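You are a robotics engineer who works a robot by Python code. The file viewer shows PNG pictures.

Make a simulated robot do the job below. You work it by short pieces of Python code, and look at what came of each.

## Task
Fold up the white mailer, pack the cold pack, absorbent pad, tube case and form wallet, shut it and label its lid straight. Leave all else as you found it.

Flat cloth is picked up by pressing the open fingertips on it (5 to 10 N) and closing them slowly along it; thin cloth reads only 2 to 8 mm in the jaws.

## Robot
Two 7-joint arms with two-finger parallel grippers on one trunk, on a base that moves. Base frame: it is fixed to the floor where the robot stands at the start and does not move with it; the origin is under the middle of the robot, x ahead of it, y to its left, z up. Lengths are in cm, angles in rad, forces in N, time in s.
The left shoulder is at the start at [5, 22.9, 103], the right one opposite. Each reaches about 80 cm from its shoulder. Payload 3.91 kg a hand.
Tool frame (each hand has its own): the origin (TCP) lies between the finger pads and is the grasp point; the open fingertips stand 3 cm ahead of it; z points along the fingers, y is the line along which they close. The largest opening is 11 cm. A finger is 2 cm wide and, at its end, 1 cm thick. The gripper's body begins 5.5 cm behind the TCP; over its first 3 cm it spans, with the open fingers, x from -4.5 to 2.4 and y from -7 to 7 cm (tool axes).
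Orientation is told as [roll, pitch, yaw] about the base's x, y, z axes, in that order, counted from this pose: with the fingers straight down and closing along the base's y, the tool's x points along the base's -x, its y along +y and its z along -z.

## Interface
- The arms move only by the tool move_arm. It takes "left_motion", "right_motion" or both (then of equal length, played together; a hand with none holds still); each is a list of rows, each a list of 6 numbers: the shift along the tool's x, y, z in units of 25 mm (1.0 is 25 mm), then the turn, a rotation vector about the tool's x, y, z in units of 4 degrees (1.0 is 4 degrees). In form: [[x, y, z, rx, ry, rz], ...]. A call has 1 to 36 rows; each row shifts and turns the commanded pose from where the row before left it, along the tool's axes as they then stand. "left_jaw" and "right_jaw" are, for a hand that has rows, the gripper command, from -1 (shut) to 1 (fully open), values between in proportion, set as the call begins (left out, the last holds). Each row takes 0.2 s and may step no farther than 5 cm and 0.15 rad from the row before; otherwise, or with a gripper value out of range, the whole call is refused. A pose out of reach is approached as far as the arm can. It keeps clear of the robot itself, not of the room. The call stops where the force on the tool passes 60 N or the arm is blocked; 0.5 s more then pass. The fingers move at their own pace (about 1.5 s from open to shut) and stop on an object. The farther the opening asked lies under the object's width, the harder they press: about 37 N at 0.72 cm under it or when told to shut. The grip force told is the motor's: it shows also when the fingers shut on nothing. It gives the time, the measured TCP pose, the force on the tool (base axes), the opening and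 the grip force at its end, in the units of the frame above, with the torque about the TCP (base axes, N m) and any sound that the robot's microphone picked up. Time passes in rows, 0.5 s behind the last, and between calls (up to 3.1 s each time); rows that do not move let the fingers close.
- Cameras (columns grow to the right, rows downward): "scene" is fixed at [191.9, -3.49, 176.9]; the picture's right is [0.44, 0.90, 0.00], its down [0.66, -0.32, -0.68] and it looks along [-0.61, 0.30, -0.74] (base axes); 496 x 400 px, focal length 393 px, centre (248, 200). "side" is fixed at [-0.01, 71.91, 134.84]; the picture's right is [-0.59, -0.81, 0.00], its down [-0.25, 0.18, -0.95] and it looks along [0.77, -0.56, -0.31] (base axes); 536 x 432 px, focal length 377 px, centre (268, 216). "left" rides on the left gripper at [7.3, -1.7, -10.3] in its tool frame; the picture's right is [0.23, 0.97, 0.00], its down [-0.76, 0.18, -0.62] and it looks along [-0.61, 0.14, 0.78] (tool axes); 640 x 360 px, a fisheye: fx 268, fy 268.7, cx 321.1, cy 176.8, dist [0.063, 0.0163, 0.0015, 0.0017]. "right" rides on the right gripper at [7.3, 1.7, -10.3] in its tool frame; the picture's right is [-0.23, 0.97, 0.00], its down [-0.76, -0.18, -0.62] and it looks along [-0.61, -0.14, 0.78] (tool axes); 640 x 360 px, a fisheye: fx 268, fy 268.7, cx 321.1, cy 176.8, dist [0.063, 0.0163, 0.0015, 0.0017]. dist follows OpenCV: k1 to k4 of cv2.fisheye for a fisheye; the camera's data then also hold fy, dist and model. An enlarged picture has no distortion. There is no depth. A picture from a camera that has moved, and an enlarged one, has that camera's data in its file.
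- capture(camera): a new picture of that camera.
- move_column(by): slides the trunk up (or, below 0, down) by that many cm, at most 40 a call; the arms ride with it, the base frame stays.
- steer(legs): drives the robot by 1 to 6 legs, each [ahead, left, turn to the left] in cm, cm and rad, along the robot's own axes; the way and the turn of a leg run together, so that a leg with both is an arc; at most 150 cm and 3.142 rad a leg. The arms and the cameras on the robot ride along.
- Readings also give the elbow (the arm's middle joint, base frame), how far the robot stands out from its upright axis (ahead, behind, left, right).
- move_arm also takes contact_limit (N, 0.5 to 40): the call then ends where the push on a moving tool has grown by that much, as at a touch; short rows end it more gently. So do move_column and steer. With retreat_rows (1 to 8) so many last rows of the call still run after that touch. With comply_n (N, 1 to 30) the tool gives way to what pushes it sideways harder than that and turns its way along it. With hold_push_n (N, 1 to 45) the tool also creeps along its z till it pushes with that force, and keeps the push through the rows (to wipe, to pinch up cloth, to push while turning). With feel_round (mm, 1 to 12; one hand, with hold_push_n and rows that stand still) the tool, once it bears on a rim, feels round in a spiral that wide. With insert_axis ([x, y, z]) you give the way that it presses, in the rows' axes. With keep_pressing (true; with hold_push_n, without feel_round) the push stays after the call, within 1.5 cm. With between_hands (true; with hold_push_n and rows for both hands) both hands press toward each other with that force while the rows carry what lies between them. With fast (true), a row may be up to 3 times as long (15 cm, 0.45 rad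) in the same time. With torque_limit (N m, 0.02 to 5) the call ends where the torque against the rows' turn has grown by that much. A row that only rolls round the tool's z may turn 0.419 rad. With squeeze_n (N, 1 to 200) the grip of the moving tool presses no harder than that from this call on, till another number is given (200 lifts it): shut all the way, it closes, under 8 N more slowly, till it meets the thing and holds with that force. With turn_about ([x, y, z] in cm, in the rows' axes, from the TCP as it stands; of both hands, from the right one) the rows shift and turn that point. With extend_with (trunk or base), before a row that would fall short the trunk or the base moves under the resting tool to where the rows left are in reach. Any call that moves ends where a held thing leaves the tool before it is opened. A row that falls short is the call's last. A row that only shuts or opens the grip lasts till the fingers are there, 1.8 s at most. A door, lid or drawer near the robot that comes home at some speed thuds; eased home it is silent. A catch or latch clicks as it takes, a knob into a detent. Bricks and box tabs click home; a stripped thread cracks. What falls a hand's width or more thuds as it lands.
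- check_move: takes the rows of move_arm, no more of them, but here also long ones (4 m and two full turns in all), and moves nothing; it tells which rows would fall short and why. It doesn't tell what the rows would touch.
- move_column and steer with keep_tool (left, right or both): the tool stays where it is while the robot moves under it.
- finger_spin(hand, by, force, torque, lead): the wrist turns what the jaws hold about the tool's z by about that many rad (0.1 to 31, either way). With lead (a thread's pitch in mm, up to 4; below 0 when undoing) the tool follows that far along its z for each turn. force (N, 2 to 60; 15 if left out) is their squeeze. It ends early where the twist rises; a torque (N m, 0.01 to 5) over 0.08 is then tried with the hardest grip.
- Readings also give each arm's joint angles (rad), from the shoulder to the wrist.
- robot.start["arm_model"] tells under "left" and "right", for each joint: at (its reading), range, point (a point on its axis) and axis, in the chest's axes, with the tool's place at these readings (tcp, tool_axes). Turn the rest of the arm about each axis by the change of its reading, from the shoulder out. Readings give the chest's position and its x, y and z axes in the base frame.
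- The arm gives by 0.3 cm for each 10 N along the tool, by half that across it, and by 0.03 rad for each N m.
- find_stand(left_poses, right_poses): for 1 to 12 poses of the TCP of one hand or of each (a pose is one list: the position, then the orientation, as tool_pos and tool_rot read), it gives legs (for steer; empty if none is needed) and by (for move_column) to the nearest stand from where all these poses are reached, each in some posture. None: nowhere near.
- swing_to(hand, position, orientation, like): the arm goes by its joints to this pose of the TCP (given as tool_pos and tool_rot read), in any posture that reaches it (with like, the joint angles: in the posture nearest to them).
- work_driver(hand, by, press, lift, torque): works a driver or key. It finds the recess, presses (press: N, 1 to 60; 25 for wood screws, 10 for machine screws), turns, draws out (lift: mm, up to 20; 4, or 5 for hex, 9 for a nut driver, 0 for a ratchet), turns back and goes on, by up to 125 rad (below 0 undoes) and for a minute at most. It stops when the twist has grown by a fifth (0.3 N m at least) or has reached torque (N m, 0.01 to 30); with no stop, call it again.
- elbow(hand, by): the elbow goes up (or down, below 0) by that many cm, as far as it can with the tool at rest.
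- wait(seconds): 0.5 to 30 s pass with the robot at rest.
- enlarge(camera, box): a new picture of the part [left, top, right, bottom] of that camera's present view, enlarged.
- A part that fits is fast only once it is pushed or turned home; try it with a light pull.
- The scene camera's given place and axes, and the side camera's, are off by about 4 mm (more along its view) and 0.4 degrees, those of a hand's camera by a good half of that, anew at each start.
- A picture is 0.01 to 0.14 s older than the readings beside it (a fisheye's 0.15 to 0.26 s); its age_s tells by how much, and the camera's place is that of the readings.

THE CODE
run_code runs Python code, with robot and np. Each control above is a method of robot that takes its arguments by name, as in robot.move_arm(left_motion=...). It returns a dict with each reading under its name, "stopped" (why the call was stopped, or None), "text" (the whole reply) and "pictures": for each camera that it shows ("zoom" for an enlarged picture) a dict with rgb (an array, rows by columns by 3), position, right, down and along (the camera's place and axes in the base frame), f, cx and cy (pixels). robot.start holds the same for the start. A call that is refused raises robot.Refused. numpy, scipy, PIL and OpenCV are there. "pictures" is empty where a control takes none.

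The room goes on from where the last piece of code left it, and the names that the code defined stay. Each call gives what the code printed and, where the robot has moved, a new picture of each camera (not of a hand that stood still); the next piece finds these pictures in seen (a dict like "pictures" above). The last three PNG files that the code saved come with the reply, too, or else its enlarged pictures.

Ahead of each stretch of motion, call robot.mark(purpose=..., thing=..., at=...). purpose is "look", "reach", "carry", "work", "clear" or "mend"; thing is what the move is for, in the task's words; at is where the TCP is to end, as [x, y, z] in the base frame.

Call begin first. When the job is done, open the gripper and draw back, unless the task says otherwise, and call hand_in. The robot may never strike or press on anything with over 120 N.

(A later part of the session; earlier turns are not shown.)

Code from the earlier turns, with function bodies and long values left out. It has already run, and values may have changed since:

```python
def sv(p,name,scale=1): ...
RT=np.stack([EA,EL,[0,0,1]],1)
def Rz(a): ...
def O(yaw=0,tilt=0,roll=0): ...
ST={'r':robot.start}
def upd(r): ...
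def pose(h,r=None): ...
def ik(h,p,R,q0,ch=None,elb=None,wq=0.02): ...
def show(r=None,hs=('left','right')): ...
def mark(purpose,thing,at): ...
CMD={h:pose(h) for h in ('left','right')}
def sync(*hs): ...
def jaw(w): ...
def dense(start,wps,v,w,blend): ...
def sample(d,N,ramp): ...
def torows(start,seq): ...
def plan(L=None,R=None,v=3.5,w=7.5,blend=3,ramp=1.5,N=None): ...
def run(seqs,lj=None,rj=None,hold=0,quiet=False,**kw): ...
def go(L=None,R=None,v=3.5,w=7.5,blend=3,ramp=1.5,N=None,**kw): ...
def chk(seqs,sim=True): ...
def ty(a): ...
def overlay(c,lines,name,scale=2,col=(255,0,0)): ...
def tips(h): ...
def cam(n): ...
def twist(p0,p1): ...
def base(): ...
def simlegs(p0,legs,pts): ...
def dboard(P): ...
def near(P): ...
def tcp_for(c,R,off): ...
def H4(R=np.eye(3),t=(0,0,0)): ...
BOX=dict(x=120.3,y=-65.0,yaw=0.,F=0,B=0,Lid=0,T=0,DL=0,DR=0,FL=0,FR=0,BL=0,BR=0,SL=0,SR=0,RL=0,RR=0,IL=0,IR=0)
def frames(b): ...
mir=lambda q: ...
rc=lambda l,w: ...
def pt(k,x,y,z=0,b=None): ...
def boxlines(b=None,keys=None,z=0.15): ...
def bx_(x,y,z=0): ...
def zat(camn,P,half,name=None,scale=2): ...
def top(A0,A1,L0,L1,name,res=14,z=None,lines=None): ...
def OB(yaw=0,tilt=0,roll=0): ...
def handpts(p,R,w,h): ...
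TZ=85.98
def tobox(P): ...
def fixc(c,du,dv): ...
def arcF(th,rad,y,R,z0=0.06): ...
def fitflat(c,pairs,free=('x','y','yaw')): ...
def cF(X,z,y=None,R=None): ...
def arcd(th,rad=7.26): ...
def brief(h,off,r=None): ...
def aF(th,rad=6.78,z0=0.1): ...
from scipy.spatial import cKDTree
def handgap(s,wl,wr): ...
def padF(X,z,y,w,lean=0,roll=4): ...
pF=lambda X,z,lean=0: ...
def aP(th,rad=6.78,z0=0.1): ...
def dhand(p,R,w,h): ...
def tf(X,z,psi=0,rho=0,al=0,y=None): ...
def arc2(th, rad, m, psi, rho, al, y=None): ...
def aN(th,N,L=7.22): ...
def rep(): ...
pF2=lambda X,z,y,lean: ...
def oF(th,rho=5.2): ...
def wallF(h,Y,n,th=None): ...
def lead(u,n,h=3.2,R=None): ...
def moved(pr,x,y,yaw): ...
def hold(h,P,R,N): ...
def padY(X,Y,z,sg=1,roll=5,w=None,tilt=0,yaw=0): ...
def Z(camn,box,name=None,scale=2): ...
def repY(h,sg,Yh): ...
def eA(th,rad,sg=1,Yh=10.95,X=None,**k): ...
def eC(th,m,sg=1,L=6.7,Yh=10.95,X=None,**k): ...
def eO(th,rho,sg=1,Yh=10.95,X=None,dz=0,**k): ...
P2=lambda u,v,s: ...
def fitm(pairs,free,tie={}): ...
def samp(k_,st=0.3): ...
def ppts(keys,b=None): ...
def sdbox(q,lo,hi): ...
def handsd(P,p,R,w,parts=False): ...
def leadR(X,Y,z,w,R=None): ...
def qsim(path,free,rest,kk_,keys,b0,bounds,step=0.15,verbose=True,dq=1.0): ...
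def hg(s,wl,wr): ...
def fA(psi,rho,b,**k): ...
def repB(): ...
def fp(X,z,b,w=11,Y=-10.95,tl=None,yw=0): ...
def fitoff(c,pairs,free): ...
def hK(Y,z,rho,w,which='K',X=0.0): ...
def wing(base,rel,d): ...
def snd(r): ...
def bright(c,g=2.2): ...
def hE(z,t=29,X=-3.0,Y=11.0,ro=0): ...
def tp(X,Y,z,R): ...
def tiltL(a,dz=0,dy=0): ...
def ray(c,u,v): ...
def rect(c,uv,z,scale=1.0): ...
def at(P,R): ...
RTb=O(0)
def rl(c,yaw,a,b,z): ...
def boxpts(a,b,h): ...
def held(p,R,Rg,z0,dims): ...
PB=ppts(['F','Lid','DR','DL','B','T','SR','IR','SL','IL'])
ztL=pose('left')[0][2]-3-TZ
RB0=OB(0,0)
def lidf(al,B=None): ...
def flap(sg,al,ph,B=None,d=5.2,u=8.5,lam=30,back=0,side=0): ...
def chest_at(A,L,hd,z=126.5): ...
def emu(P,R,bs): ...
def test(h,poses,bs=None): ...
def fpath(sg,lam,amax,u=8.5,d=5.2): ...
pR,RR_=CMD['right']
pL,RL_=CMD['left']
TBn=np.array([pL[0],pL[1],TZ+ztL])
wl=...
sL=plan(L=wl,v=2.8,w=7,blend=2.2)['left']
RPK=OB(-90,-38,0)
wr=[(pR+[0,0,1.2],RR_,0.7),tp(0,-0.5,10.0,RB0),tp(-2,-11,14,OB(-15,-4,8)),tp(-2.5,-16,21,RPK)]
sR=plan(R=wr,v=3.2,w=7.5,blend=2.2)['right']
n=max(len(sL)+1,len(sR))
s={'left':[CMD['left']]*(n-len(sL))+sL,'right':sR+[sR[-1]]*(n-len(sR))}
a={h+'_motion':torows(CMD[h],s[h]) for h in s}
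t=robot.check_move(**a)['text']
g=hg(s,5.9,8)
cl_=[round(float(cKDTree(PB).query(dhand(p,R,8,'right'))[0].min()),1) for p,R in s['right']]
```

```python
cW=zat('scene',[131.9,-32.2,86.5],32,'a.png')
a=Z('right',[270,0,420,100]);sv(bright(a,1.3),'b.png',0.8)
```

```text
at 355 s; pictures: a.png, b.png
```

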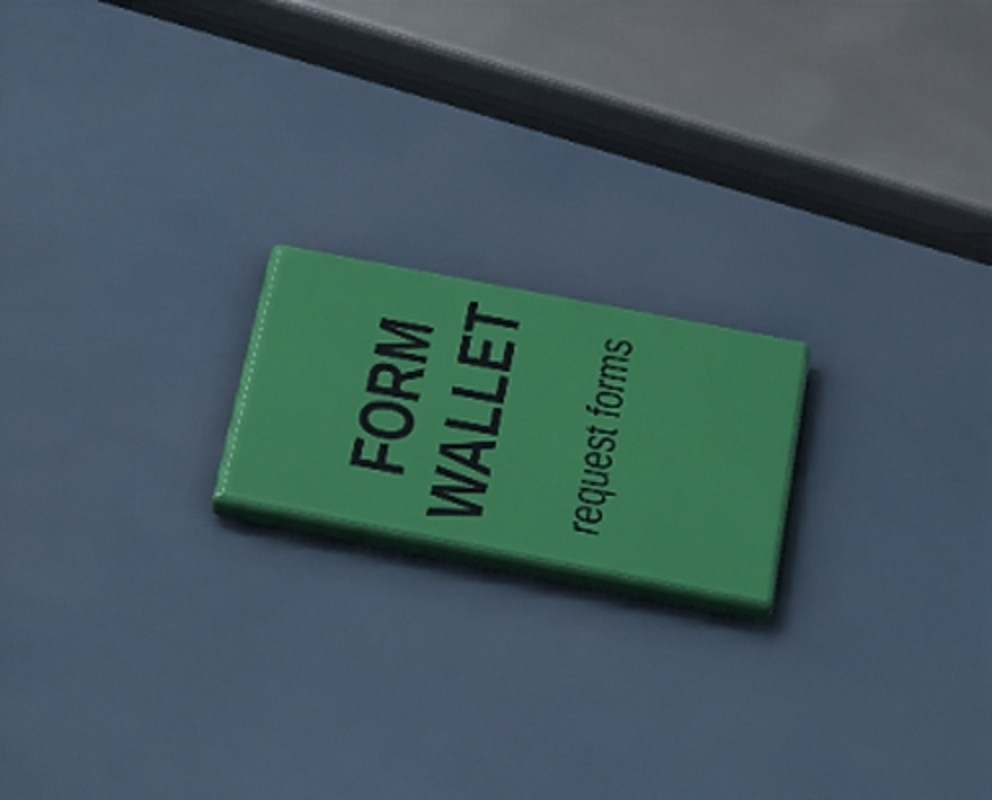

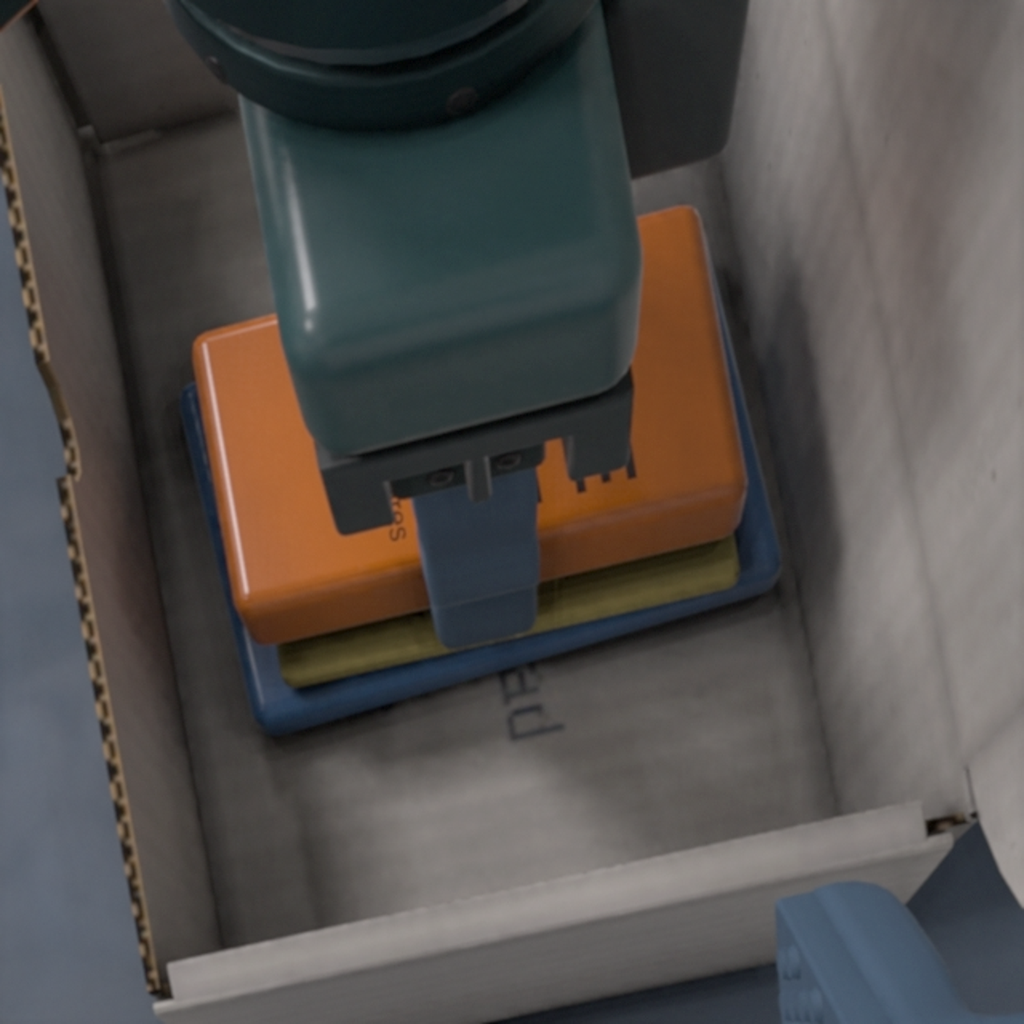

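```python
WAL=rect(cW,[(273,243),(810,343),(772,604),(211,497)],TZ+0.5)
WC,WY=WAL[0].copy(),WAL[1]
def wal(t,dx=-2.0,z=0.0,back=0):
    R=O(WY,t);P=np.array([WC[0],WC[1],TZ+0.1+z])+Rz(WY)@[dx,0,0];return (tcp_for(P,R,[1,0,3])-back*R[:,2],R)
qL=np.array(ST['r']['left_joint angles']);qR=np.array(ST['r']['right_joint angles'])
for th in (30,35,40,45):
    ch=chest_at(47.85,-46.05,1.3-th)
    for t in (20,25,30):
        q,e,pts=ik('left',*wal(t),qL,ch);print(th,t,'e %.2f d %.1f'%(e,np.linalg.norm(pts[5]-pts[1])),q,pts[3].round(0))
    q,e,pts=ik('right',*CMD['right'],qR,ch);print('   right e %.2f'%e,q,pts[[1,3,5]].round(0).tolist())
```

```text
centre [132.01 -32.16  86.48] len 11.43 wid 7.81 yaw 9.6 / 9.6
30 20 e 1.96 d 61.1 [ 1.21  0.46 -1.45  0.13 -1.71  0.86 -2.75] [ 93. -31. 117.]
30 25 e 0.81 d 61.1 [ 1.2   0.45 -1.47  0.14 -1.74  0.81 -2.71] [ 92. -31. 116.]
30 30 e 0.01 d 60.8 [ 1.19  0.54 -1.54  0.34 -1.85  0.75 -2.5 ] [ 93. -28. 116.]
   right e 0.00 [ 1.53  0.54 -1.57  1.43 -0.99  1.27 -1.22] [[41.0, -69.0, 126.0], [59.0, -94.0, 125.0], [87.0, -84.0, 124.0]]
35 20 e 0.75 d 61.1 [ 1.19  0.56 -1.42  0.14 -1.69  0.89 -2.77] [ 94. -32. 117.]
35 25 e 0.01 d 60.6 [ 1.17  0.68 -1.48  0.4  -1.78  0.84 -2.56] [ 94. -28. 117.]
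35 30 e 0.00 d 59.3 [ 1.16  0.78 -1.57  0.62 -1.92  0.76 -2.32] [ 94. -25. 117.]
   right e 0.00 [ 1.52  0.39 -1.57  1.32 -0.98  1.31 -1.27] [[39.0, -68.0, 126.0], [58.0, -93.0, 125.0], [87.0, -84.0, 124.0]]
40 20 e 0.01 d 60.7 [ 1.14  0.78 -1.42  0.37 -1.7   0.92 -2.65] [ 96. -29. 117.]
40 25 e 0.00 d 59.2 [ 1.13  0.9  -1.5   0.63 -1.81  0.83 -2.42] [ 95. -25. 118.]
40 30 e 0.00 d 57.9 [ 1.13  0.96 -1.58  0.78 -1.94  0.75 -2.22] [ 95. -23. 118.]
   right e 0.01 [ 1.52  0.25 -1.56  1.19 -0.97  1.35 -1.32] [[37.0, -67.0, 126.0], [58.0, -91.0, 125.0], [87.0, -84.0, 124.0]]
45 20 e 0.00 d 59.5 [ 1.08  0.99 -1.44  0.59 -1.69  0.9  -2.54] [ 96. -26. 118.]
45 25 e 0.00 d 58.1 [ 1.08  1.07 -1.52  0.77 -1.79  0.8  -2.35] [ 96. -24. 119.]
45 30 e 0.00 d 56.7 [ 1.09  1.12 -1.6   0.89 -1.93  0.73 -2.15] [ 96. -23. 119.]
   right e 0.01 [ 1.52  0.1  -1.56  1.06 -0.97  1.4  -1.38] [[36.0, -66.0, 126.0], [57.0, -88.0, 125.0], [87.0, -84.0, 124.0]]
at 355 s; pictures: none, as the robot has not moved
```

```python
pL,RL_=CMD['left'];p1=pL+Rz(BOX['yaw'])@[0.3,0,-0.22]
mark('carry','tube case',p1)
r=run({'left':[(p1,RL_)]},quiet=True);brief('left',[0,0,3])
sync('left');pL,RL_=CMD['left']
wl=[(pL+[0,0,1.0],RL_,0.4),tp(0,0,10.3,OB(0,3)),tp(-1,14,10.5,OB(6,14)),at([97,-27.5,95.5],O(WY,25))]
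s=plan(L=wl,v=3.2,w=7,blend=2.8);chk(s)
print([round(float(cKDTree(PB).query(dhand(p,R,9.4,'left'))[0].min()),1) for p,R in s['left']],hg(s,9.4,8).min())
mark('reach','form wallet',s['left'][-1][0])
r=run(s,lj=9.4,quiet=True);show(hs=('left',))
a=Z('right',[270,0,420,100]);sv(bright(a,1.3),'b.png',0.7)
```

```text
left at [ 0.51 -0.31  2.59] cmd [ 0.85 -0.1   2.52] F [-1.05 -0.6   3.2 ] M [ 0.08 -0.03  0.05] w 5.92  []
16 rows: every row is in reach
  left q [ 1.34  0.76 -1.67  1.94 -2.26  1.32 -1.7 ] err 0.00 elb [ 74.88  -2.52 121.13] minclr [93.5 94.2 94.5 95.5]
[3.3, 3.3, 3.4, 3.4, 3.7, 4.5, 3.9, 2.8, 3.3, 4.7, 2.8, 2.6, 4.3, 4.9, 5.6, 6.2] 9.3
t 359.2 stopped: None chest [ 47.82 -45.92 126.38] hd 1.4
  left tcp [ 95.93 -27.31  97.82] tip [ 97.17 -27.12  95.09] ytr [ 9.66 24.69 -0.46] F [ 0.34  0.11 -0.4 ] M [ 0.02  0.01 -0.02] w 9.45 0.1
     q [ 1.34  0.77 -1.67  1.94 -2.25  1.31 -1.71] elb [ 74.71  -2.16 120.87] clr [93.5 94.2 94.5 95.5]
at 359 s; pictures: scene, left, side, b.png
```

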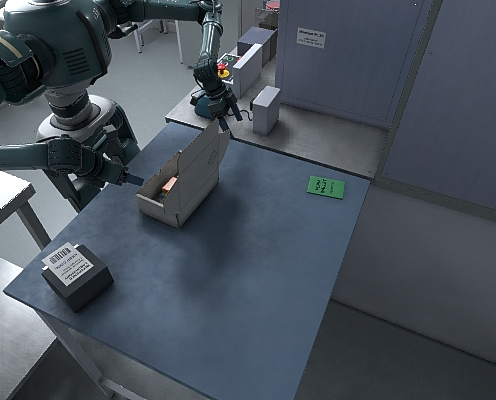

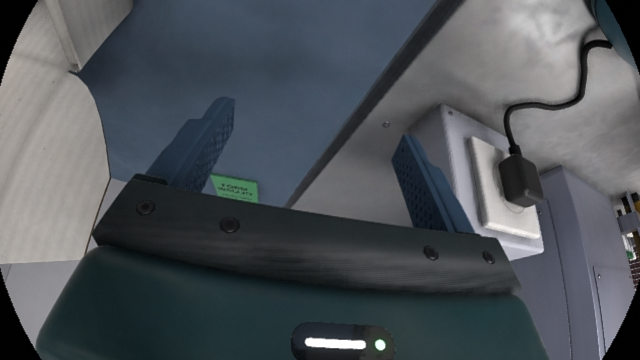

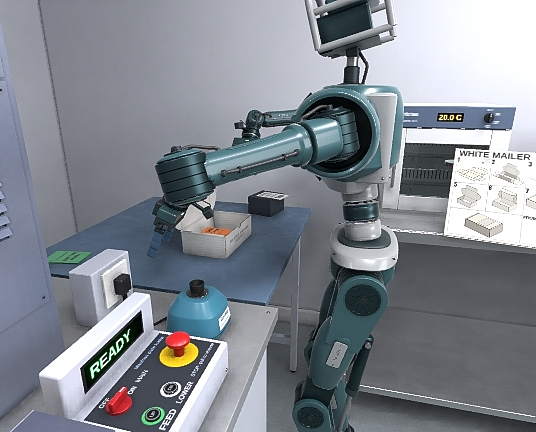

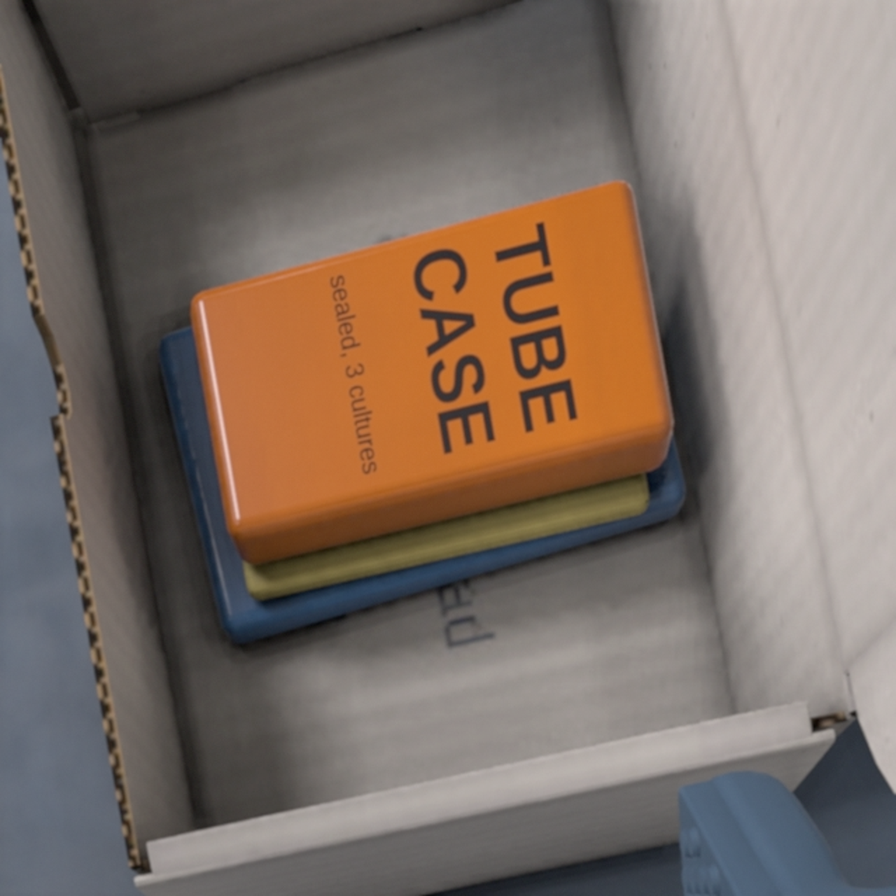

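```python
RW=O(WY,27)
s=plan(L=[at([112,-28.6,94],RW)],v=3.5,w=7,ramp=1.2)
print([round(float(cKDTree(PB).query(dhand(p,R,9.4,'left'))[0].min()),1) for p,R in s['left']])
mark('reach','form wallet',wal(27,-1.7)[0])
r=run(s,quiet=True)
B0=base();print(B0)
r=upd(robot.steer(legs=[[0,0,float(np.radians(-45))]],keep_tool='both'));sync();show();print(base())
```

```text
[5.6, 4.8, 4.0, 3.9, 4.3, 4.9]
[   47.83   -46.   -5230.93]
t 367.4 stopped: None chest [ 47.8  -45.93 126.36] hd -42.7
  left tcp [110.8  -27.6   96.43] tip [112.13 -27.38  93.75] ytr [10.35 26.81 -0.57] F [-0.23  0.19 -0.3 ] M [-0.01  0.02  0.03] w 9.45 0.1
     q [ 1.18  1.73 -1.67  1.95 -2.23  0.96 -1.7 ] elb [ 85.92  -7.88 127.32] clr [93.5 94.2 94.5 95.5]
  right tcp [ 88.32 -72.13 109.37] tip [ 88.4  -70.29 107.  ] ytr [-92.1  -37.93   0.23] F [ 0.5  -0.02  0.4 ] M [ 0.   -0.01  0.01] w 8.02 0.0
     q [ 1.54  0.1  -1.59  1.05 -0.93  1.39 -1.4 ] elb [ 57.99 -87.99 125.4 ] clr [93.5 94.2 94.5 95.5]
[   47.81   -46.08 -5274.88]
at 367 s; pictures: scene, right, left, side
```

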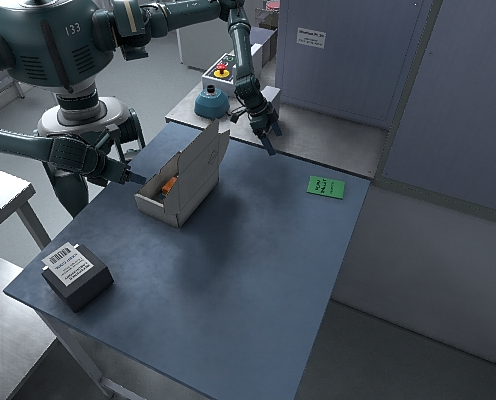

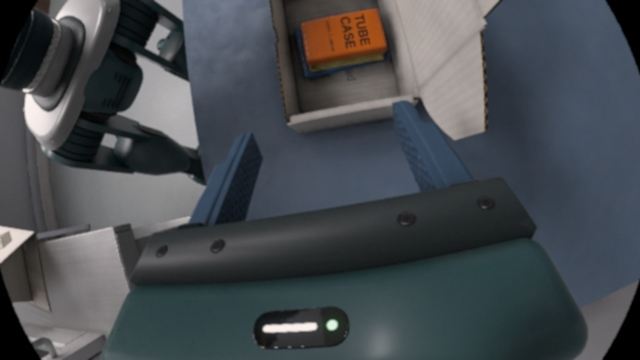

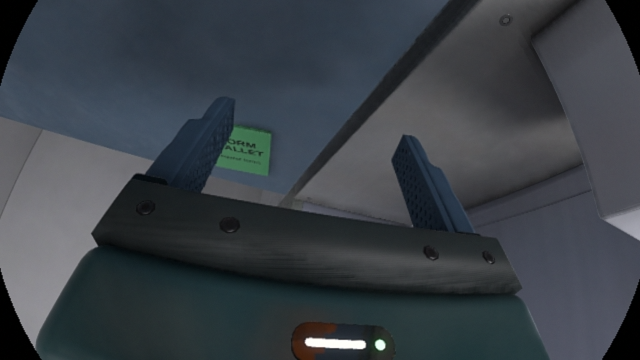

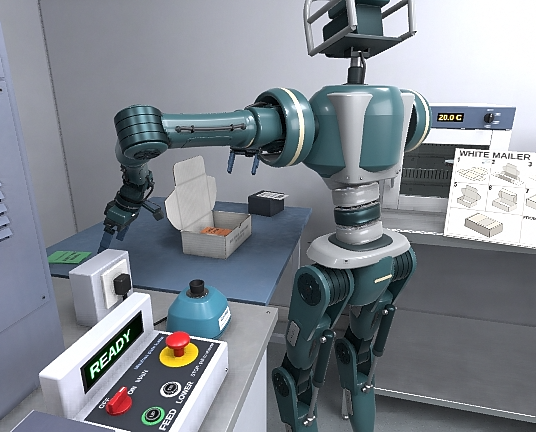

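```python
ph=float(np.arctan2(RT[1,0],RT[0,0]));print(base())
wl=[wal(27,-1.7,0.3,back=4),wal(27,-1.7,0.3)+(1.2,)]
s=plan(L=wl,v=3.2,w=7,blend=2);chk(s)
mark('reach','form wallet',s['left'][-1][0])
r=run(s,quiet=True);show(hs=('left',))
p,R=pose('left');print(p+R@[1,0,3]-[0,0,TZ],wal(27,-1.7)[0]+RW@[1,0,3]-[0,0,TZ])
overlay(cam('left'),[rl(WC,WY,11.45,7.9,TZ+0.55)]+tips('left'),'a.png',1.6)
cW=zat('scene',[130.9,-32.2,87.5],26,None);overlay(cW,[rl(WC,WY,11.45,7.9,TZ+0.5)]+tips('left'),'b.png',1.0)
```

```text
[ 47.81 -46.08 -42.77]
11 rows: every row is in reach
  left q [ 1.13  1.05 -1.6   0.78 -1.81  0.77 -2.3 ] err 0.00 elb [ 95.96 -23.96 119.03] minclr [93.5 94.2 94.5 95.5]
t 370.0 stopped: None chest [ 47.78 -45.97 126.99] hd -42.7
  left tcp [129.82 -32.66  89.52] tip [131.15 -32.42  86.84] ytr [ 9.6  26.81  0.11] F [-0.07  0.7   1.2 ] M [ 0.04 -0.05 -0.03] w 9.45 0.1
     q [ 1.1   1.04 -1.56  0.77 -1.83  0.77 -2.3 ] elb [ 95.85 -24.14 119.15] clr [93.5 94.2 94.5 95.5]
[130.27 -32.57   0.41] [130.33 -32.44   0.1 ]
at 370 s; pictures: scene, left, side, a.png, b.png
```

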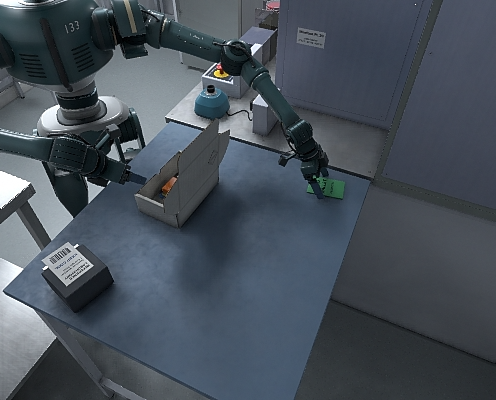

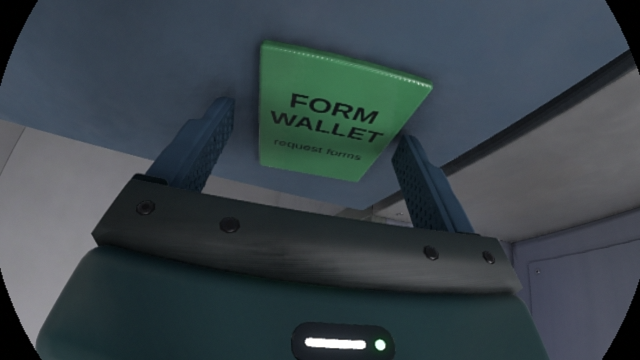

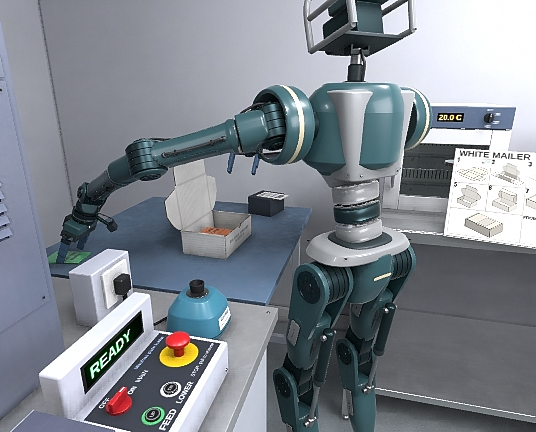

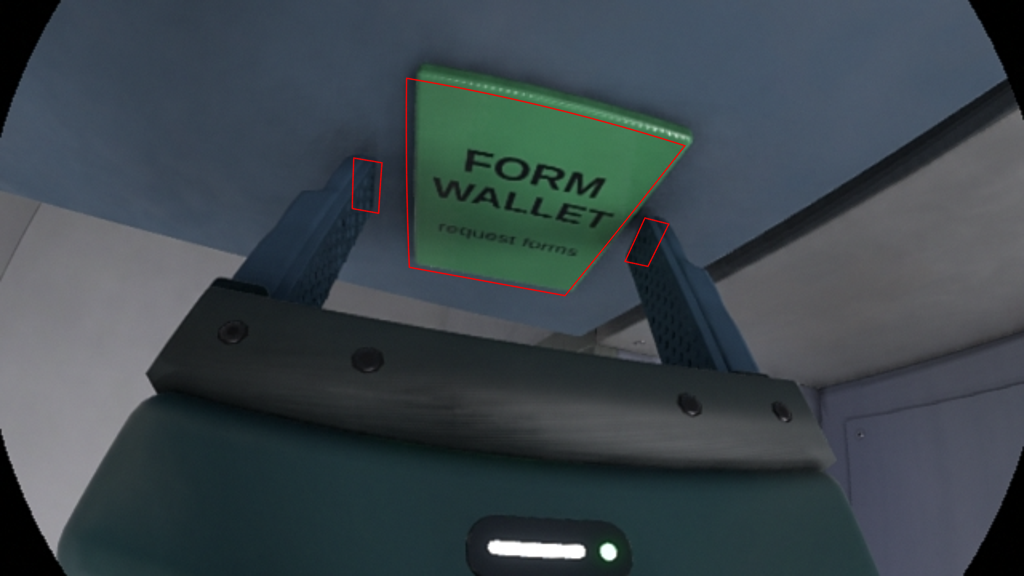

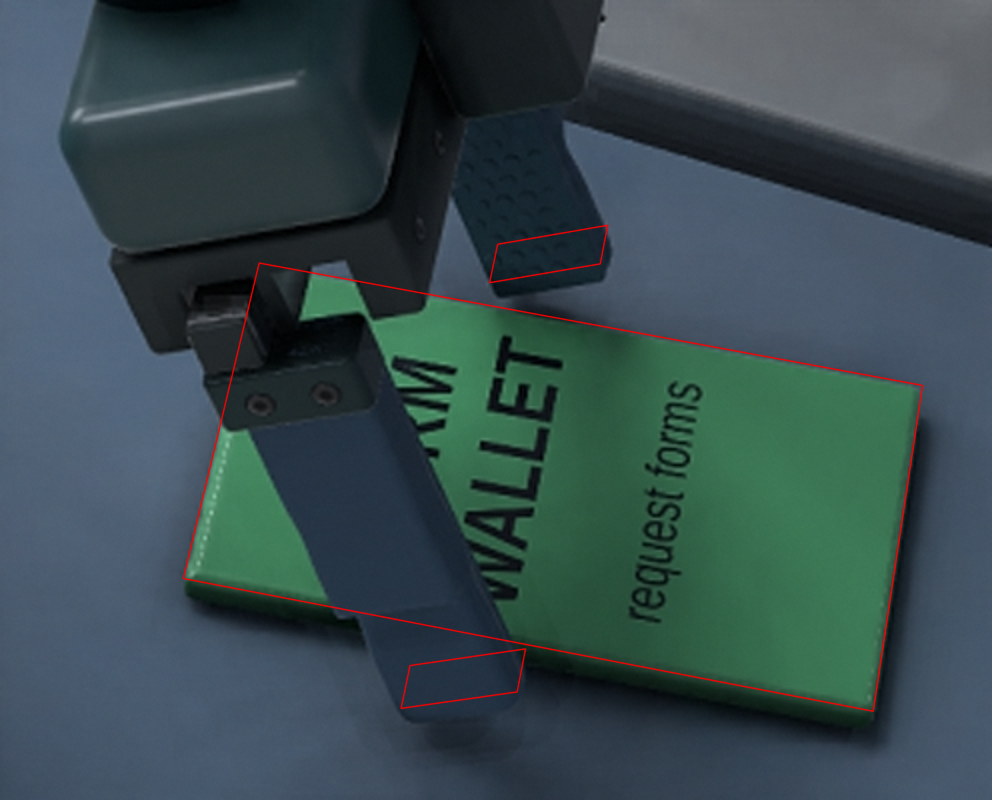

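```python
sync('left');p,R=CMD['left'];d_=Rz(WY)@[0.1,0.35,0]
mark('reach','form wallet',p+d_+[0,0,-0.36])
r=run({'left':[(p+d_*0.6+[0,0,-0.2],R),(p+d_+[0,0,-0.36],R)]},lj=0,squeeze_n=16,hold=5,quiet=True);show(hs=('left',))
p,R=pose('left');print(p+R@[1,0,3]-[0,0,TZ])
cW=zat('scene',[130.9,-32.2,87.5],20,'b.png')
```

```text
t 371.5 stopped: None chest [ 47.77 -45.96 126.99] hd -42.7
  left tcp [129.91 -32.36  89.07] tip [131.24 -32.13  86.39] ytr [ 9.6  26.81  0.  ] F [ 0.05  0.22 -0.2 ] M [-0.01 -0.03  0.01] w 7.9 14.0
     q [ 1.09  1.04 -1.56  0.75 -1.81  0.76 -2.31] elb [ 95.81 -24.22 118.94] clr [93.5 94.2 94.5 95.5]
[130.36 -32.28  -0.04]
at 372 s; pictures: scene, left, side, b.png
```

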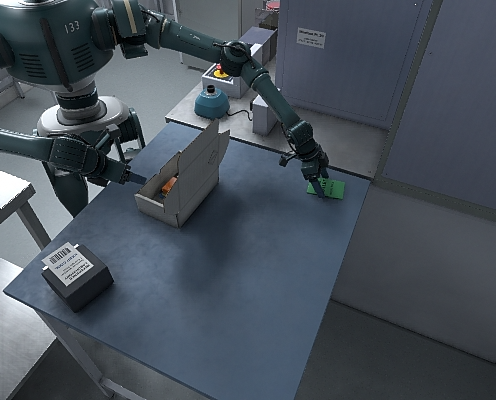

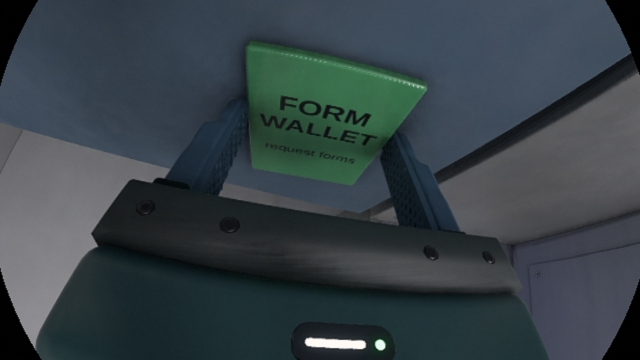

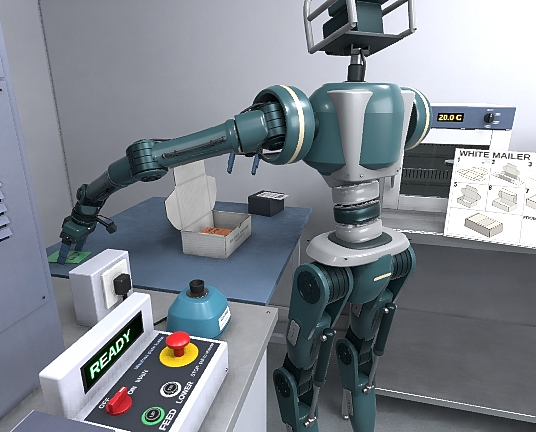

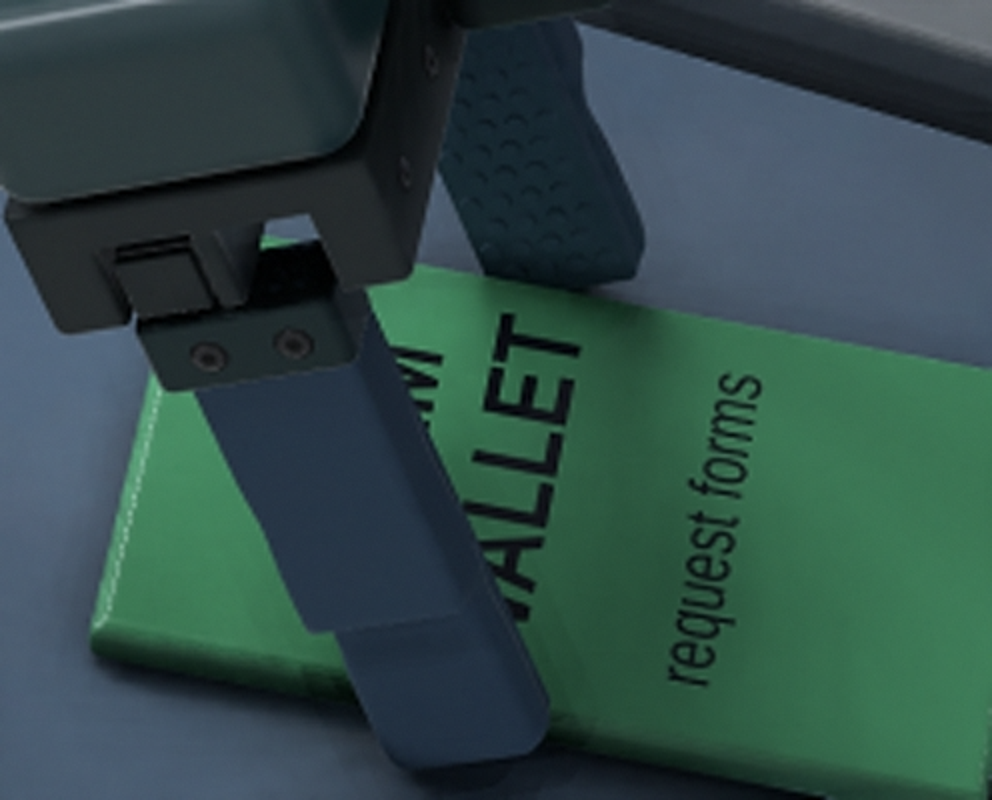

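```python
sync('left');p,R=CMD['left'];RWg=R.copy();WOFF=R.T@(np.array([WC[0],WC[1],TZ])-p);print(WOFF)
s=plan(L=[(p+[-0.5,0,2.5],R,1.5),at([124,-30.3,93.5],R),at([112,-28.3,95],R)],v=3.0,w=7,blend=2.5)
print([round(float(cKDTree(PB).query(dhand(p_,R_,7.9,'left'))[0].min()),1) for p_,R_ in s['left']])
mark('carry','form wallet',bx_(-1.5,0,7.3))
r=run(s,quiet=True);print(r['left_grip_width'],r['stopped'],r['left_ft_force'])
if r['left_grip_width']>7.5 and not r['stopped']:
    r=upd(robot.steer(legs=[[0,0,float(np.radians(43.5))]],keep_tool='both'));sync();show();print(base())
p,R=pose('left');wc=p+R@WOFF
overlay(cam('left'),[[wc+R@RWg.T@(x-np.array([WC[0],WC[1],TZ])) for x in rl(WC,WY,11.45,7.9,TZ+0.55)]],'a.png',1.5)
```

```text
[-0.48 -0.16  3.71]
[15.4, 15.5, 14.4, 12.4, 10.5, 8.4, 6.2, 4.5, 4.1, 5.1, 5.4]
7.9 None [0.1, -0.4, -0.1]
t 380.9 stopped: None chest [ 47.76 -45.93 126.98] hd 0.2
  left tcp [110.88 -28.9   97.65] tip [112.22 -28.69  94.98] ytr [ 8.74 26.99  0.06] F [ 0.4  -0.46 -0.5 ] M [-0.01  0.03  0.02] w 7.9 14.2
     q [ 1.33  0.47 -1.58  1.26 -2.16  1.14 -2.06] elb [ 80.28 -10.53 120.06] clr [93.5 94.2 94.5 95.5]
  right tcp [ 87.99 -72.61 109.41] tip [ 88.08 -70.78 107.04] ytr [-92.33 -37.7    0.29] F [-0.03 -0.36  0.6 ] M [-0.   -0.04  0.01] w 8.02 0.1
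     q [ 1.52  1.37 -1.59  1.94 -1.03  1.15 -1.1 ] elb [ 61.15 -98.74 126.5 ] clr [93.5 94.2 94.5 95.5]
[ 47.85 -45.73   0.38]
at 381 s; pictures: scene, right, left, side, a.png
```

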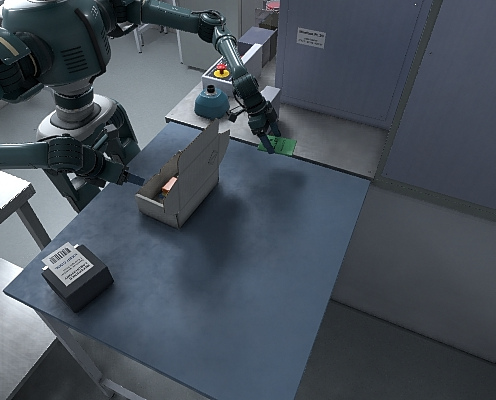

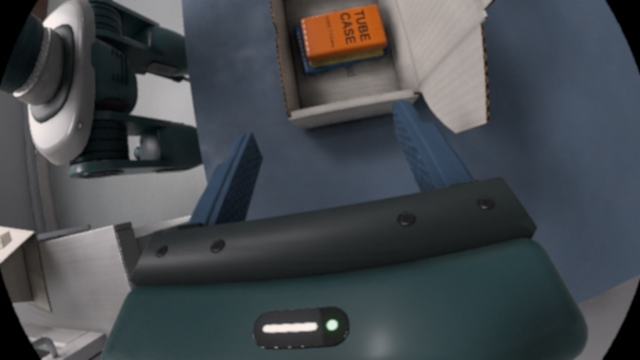

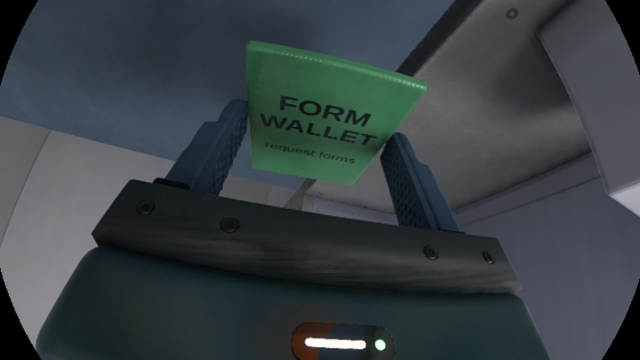

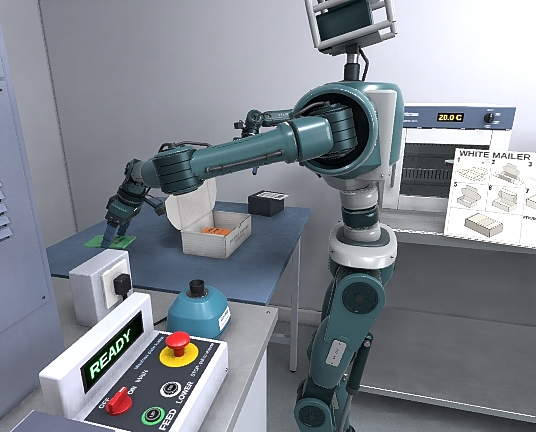

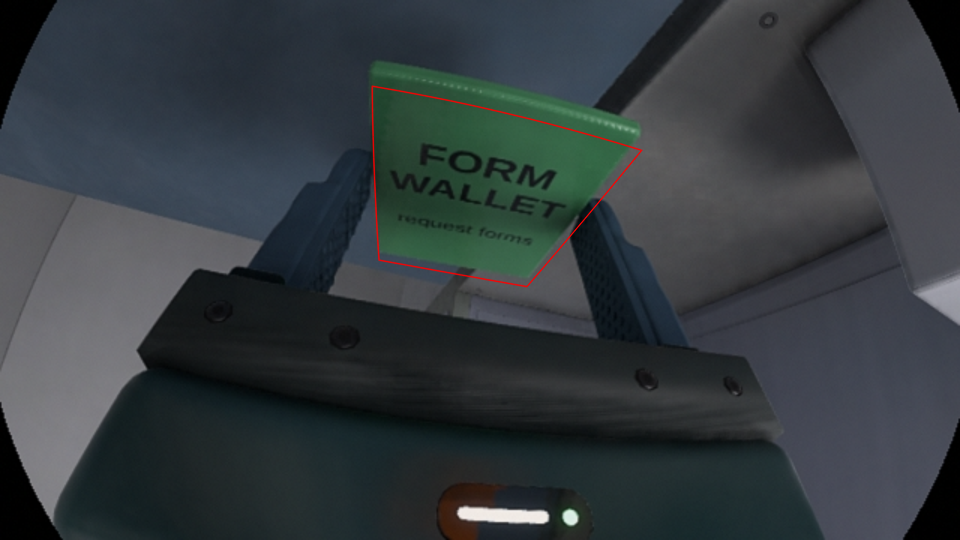

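```python
def wp_(X,Y,z,yaw=0):
    R=Rz(BOX['yaw']+yaw-WY)@RWg;return (bx_(X,Y,z)-R@np.array([WOFF[0],0,WOFF[2]]),R)
wl=[wp_(6,26.5,10,10),wp_(-1.2,19,10,3),wp_(0.3,2,9.8),wp_(0.7,-0.2,8),wp_(0.7,-0.2,5.5),wp_(0.7,-0.2,4.2)+(0.7,)]
s=plan(L=wl,v=3.0,w=7,blend=2.5);chk(s);print(hg(s,7.9,8).min())
WP=boxpts(11.5,7.9,0.6)@Rz(WY).T
cl_=[round(float(cKDTree(PB).query(np.r_[dhand(p,R,7.9,'left'),WP@(R@RWg.T).T+p+R@WOFF])[0].min()),1) for p,R in s['left']];print(cl_)
if min(cl_)>0.8:
    mark('carry','form wallet',s['left'][-1][0])
    r=run(s,quiet=True);brief('left',[WOFF[0],0,WOFF[2]])
    a=Z('right',[270,0,420,100]);sv(bright(a,1.3),'b.png',0.8)
```

```text
19 rows: every row is in reach
  left q [ 1.18 -0.   -1.71  1.57 -2.44  1.46 -1.51] err 0.00 elb [ 81.2  -25.02 114.8 ] minclr [93.5 94.2 94.5 95.5]
9.5
[4.7, 3.6, 3.8, 4.1, 4.6, 5.0, 4.1, 2.6, 3.0, 2.4, 2.4, 2.4, 2.3, 2.2, 1.8, 1.3, 1.2, 1.1, 1.1]
left at [ 0.79 -0.3   4.31] cmd [ 0.7 -0.2  4.2] F [-0.22  0.9   6.9 ] M [ 0.1   0.02 -0.02] w 7.9  []
at 385 s; pictures: scene, left, side, b.png
```

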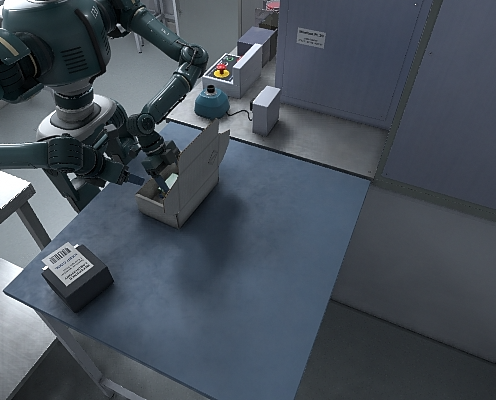

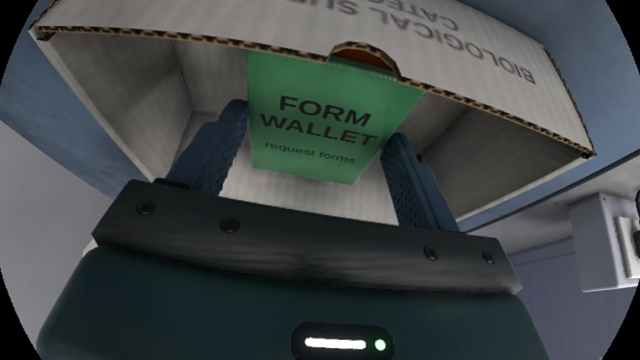

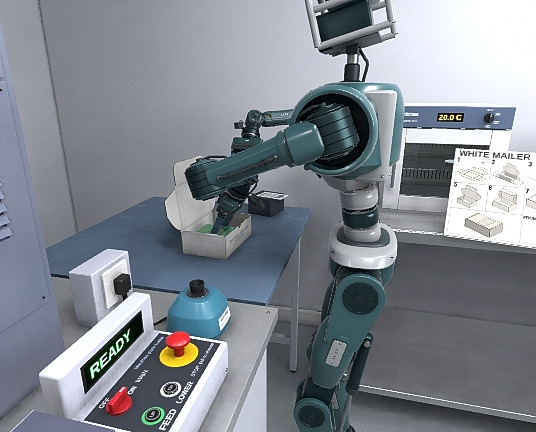

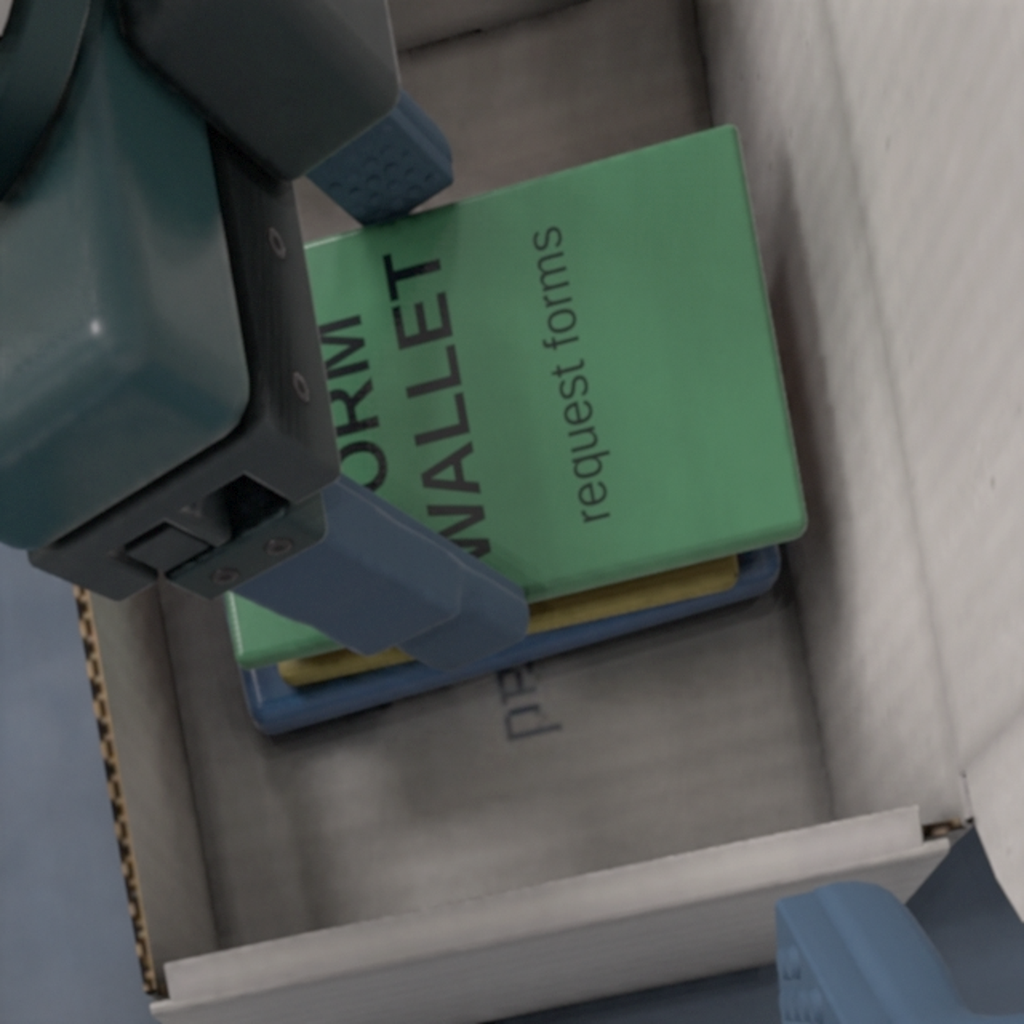

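```python
def tuck(al,ta,B=None,b=3.6,Y=-6.6,lam=50,back=0,side=0):
    H,eu,en=lidf(al,B);a=np.radians(al+ta);l=np.radians(lam);Yv=np.array([0,1.,0])
    et=np.array([-np.sin(a),0,np.cos(a)]);eo=np.array([np.cos(a),0,np.sin(a)])
    z=-np.cos(l)*et+np.sin(l)*Yv;x=np.sin(l)*et+np.cos(l)*Yv;R=Rz(BOX['yaw'])@np.c_[x,np.cross(z,x),z]
    return tp(*(H+13.9*eu+Y*Yv+b*et-back*z+side*eo),R)
c4=zat('scene',bx_(0,0,9),72,None);overlay(bright(c4,1.3),boxlines(keys=['SR','B','F','SL','Lid','DR','DL','T'],z=-0.15),'c.png',scale=1.1)
AL0=BOX['B']-90
sync();pL,RL_=CMD['left']
wl=[(pL+[0,0,0.8],RL_,0.5),(pL+Rz(BOX['yaw'])@[-1,0,6.5],RL_),tp(0.5,13,14.5,OB(40,5,0)),tp(4,19.5,20,OB(78,-20,0)),flap(1,AL0,0,back=6)]
wr=[tp(3,-14.5,26,OB(-90,-45,0)),tuck(AL0,0,back=5.5),tuck(AL0,0)+(1.5,)]
s=plan(L=wl,R=wr,v=3.0,w=7.5,blend=2.5);chk(s);print(hg(s,9.3,3.5).min())
PB=ppts(['F','Lid','DR','DL','B','T','SR','IR','SL','IL'])
print([round(float(cKDTree(PB).query(dhand(p,R,9.3,'left'))[0].min()),1) for p,R in s['left']])
print([round(float(cKDTree(PB).query(dhand(p,R,3.5,'right'))[0].min()),1) for p,R in s['right']])
turn=[tuck(al,ta,B) for al,ta,B in ((-4,5,85),(0,12,87),(4,22,89),(4,35,89),(2,50,88),(0,70,87),(0,85,87),(0,100,87))]
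print(test('right',[wr[0],wr[1],wr[2][:2]]+turn))
```

```text
21 rows: every row is in reach
  left q [ 1.19  0.44 -0.91  1.27 -1.58  1.66 -0.88] err 0.00 elb [ 79.72 -11.07 117.32] minclr [93.5 94.2 94.5 95.5]
  right q [ 1.5   0.9  -1.53  1.4  -0.78  1.2  -1.14] err 0.00 elb [ 73.72 -91.74 125.61] minclr [93.5 94.2 94.5 95.5]
9.5
[4.2, 4.3, 4.3, 4.7, 5.5, 5.1, 4.5, 4.6, 5.3, 4.7, 4.0, 3.3, 2.5, 1.7, 1.2, 0.6, 0.9, 1.9, 3.1, 5.0, 5.7]
[8.6, 7.9, 7.4, 7.1, 6.7, 5.8, 4.9, 4.0, 3.2, 2.7, 2.3, 2.0, 1.8, 1.7, 1.7, 1.8, 1.8, 1.8, 1.8, 1.8, 1.8]
every row is in reach
at 385 s; pictures: scene, side, c.png
```

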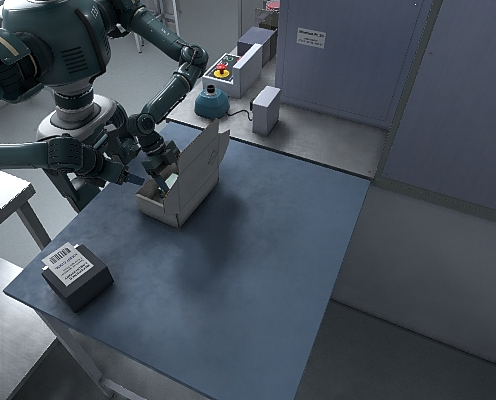

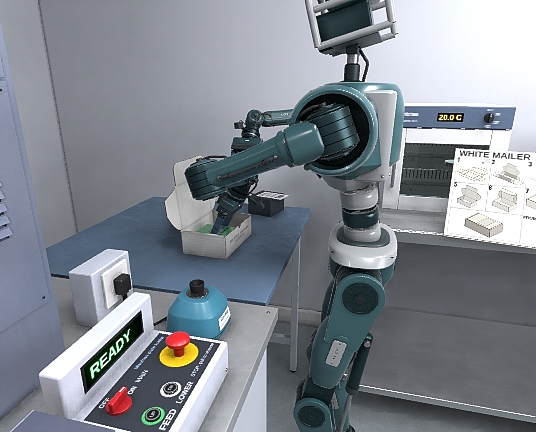

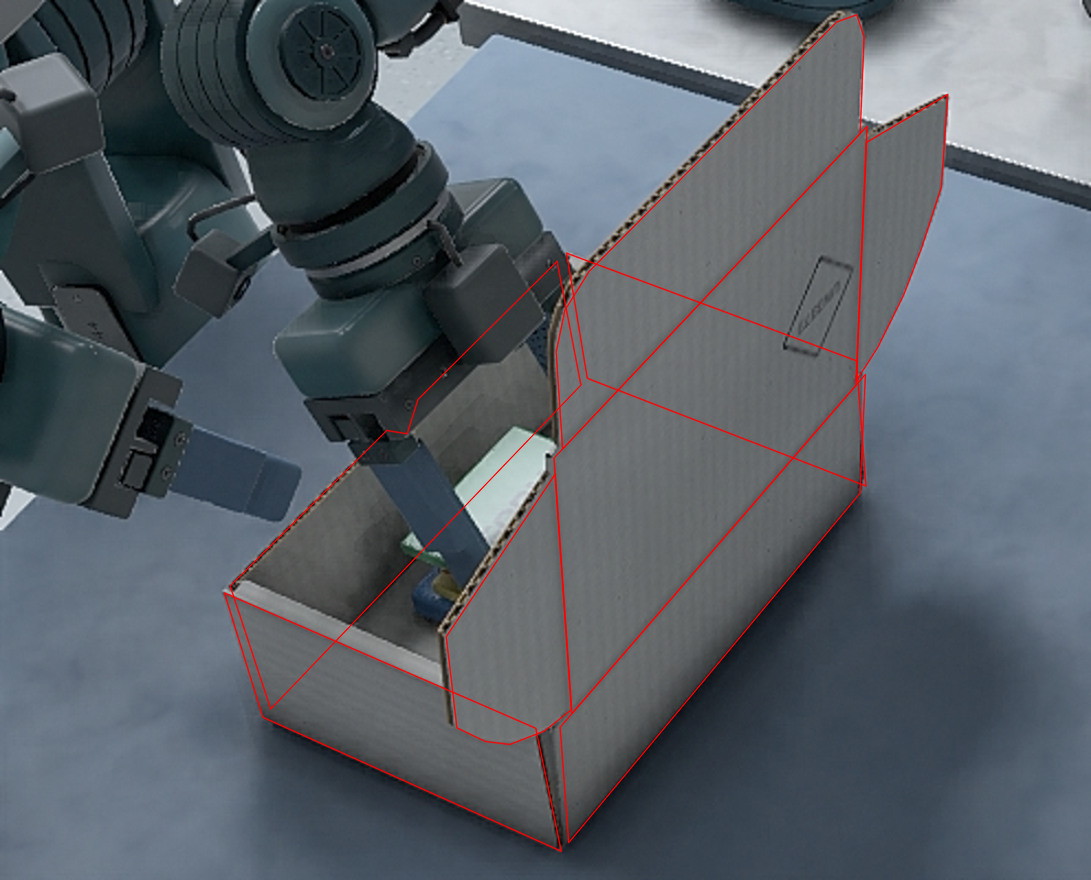

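```python
wl=[(pL+[0,0,0.8],RL_,0.5),(pL+Rz(BOX['yaw'])@[-1,0,6.5],RL_),tp(-0.8,13,15.5,OB(40,5,0)),tp(1.8,20,22.5,OB(78,-20,0)),flap(1,AL0,0,back=6)]
s=plan(L=wl,R=wr,v=3.0,w=7.5,blend=2.5)
cl_=[round(float(cKDTree(PB).query(dhand(p,R,9.3,'left'))[0].min()),1) for p,R in s['left']];print(cl_)
if min(cl_)>1.8:
    mark('clear','form wallet',pL+[0,0,6])
    r=run({'left':[(pL+[0,0,0.05],RL_)]},lj=9.2,squeeze_n=200,quiet=True)
    mark('reach','white mailer lid: tuck flap',s['right'][-1][0])
    r=run(s,rj=3.5,squeeze_n=200);brief('right',[0,0,3]);brief('left',[0,0,3])
    c4=zat('scene',bx_(6,0,17),62,None);overlay(bright(c4,1.3),boxlines(keys=['Lid','DR','DL','T'],z=-0.15)+tips('right')+tips('left'),'c.png',scale=1.1)
    overlay(cam('right'),boxlines(keys=['Lid','DR','DL','T','F'],z=0),'a.png',1.6);overlay(cam('left'),boxlines(keys=['Lid','DR','DL','T','F'],z=0),'b.png',1.6)
```

```text
[4.2, 4.3, 4.3, 4.7, 5.5, 5.1, 4.7, 5.1, 6.0, 5.7, 5.2, 4.7, 4.1, 3.6, 3.1, 3.2, 3.9, 4.2, 4.0, 5.0, 5.7]
t 391.2 stopped: None chest [ 47.87 -45.91 127.22] hd 0.2
  left tcp [102.04 -35.63 109.32] tip [101.7  -37.11 106.74] ytr [ 90.5  -29.85   6.88] F [ 0.11 -0.34 -1.1 ] M [-0.03 -0.    0.  ] w 9.19 0.2
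     q [ 1.25  0.49 -1.07  1.27 -1.47  1.57 -0.88] elb [ 79.79  -9.75 119.41] clr [93.5 94.2 94.5 95.5]
  right tcp [100.61 -64.46 112.78] tip [100.55 -62.15 110.86] ytr [-100.52  -49.62   -9.28] F [ 0.03 -0.28 -0.1 ] M [-0.01 -0.02 -0.03] w 3.48 0.1
     q [ 1.48  0.9  -1.5   1.4  -0.81  1.21 -1.13] elb [ 73.88 -91.67 125.4 ] clr [93.5 94.2 94.5 95.5]
right at [ 9.64 -6.52 24.88] cmd [ 9.64 -6.6  24.82] F [ 0.04 -0.28 -0.1 ] M [-0.01 -0.02 -0.03] w 3.48  []
left at [ 9.37 18.54 20.76] cmd [ 9.26 18.4  21.04] F [ 0.13 -0.34 -1.1 ] M [-0.03 -0.    0.  ] w 9.19  []
at 391 s; pictures: scene, right, left, side, c.png, a.png, b.png
```

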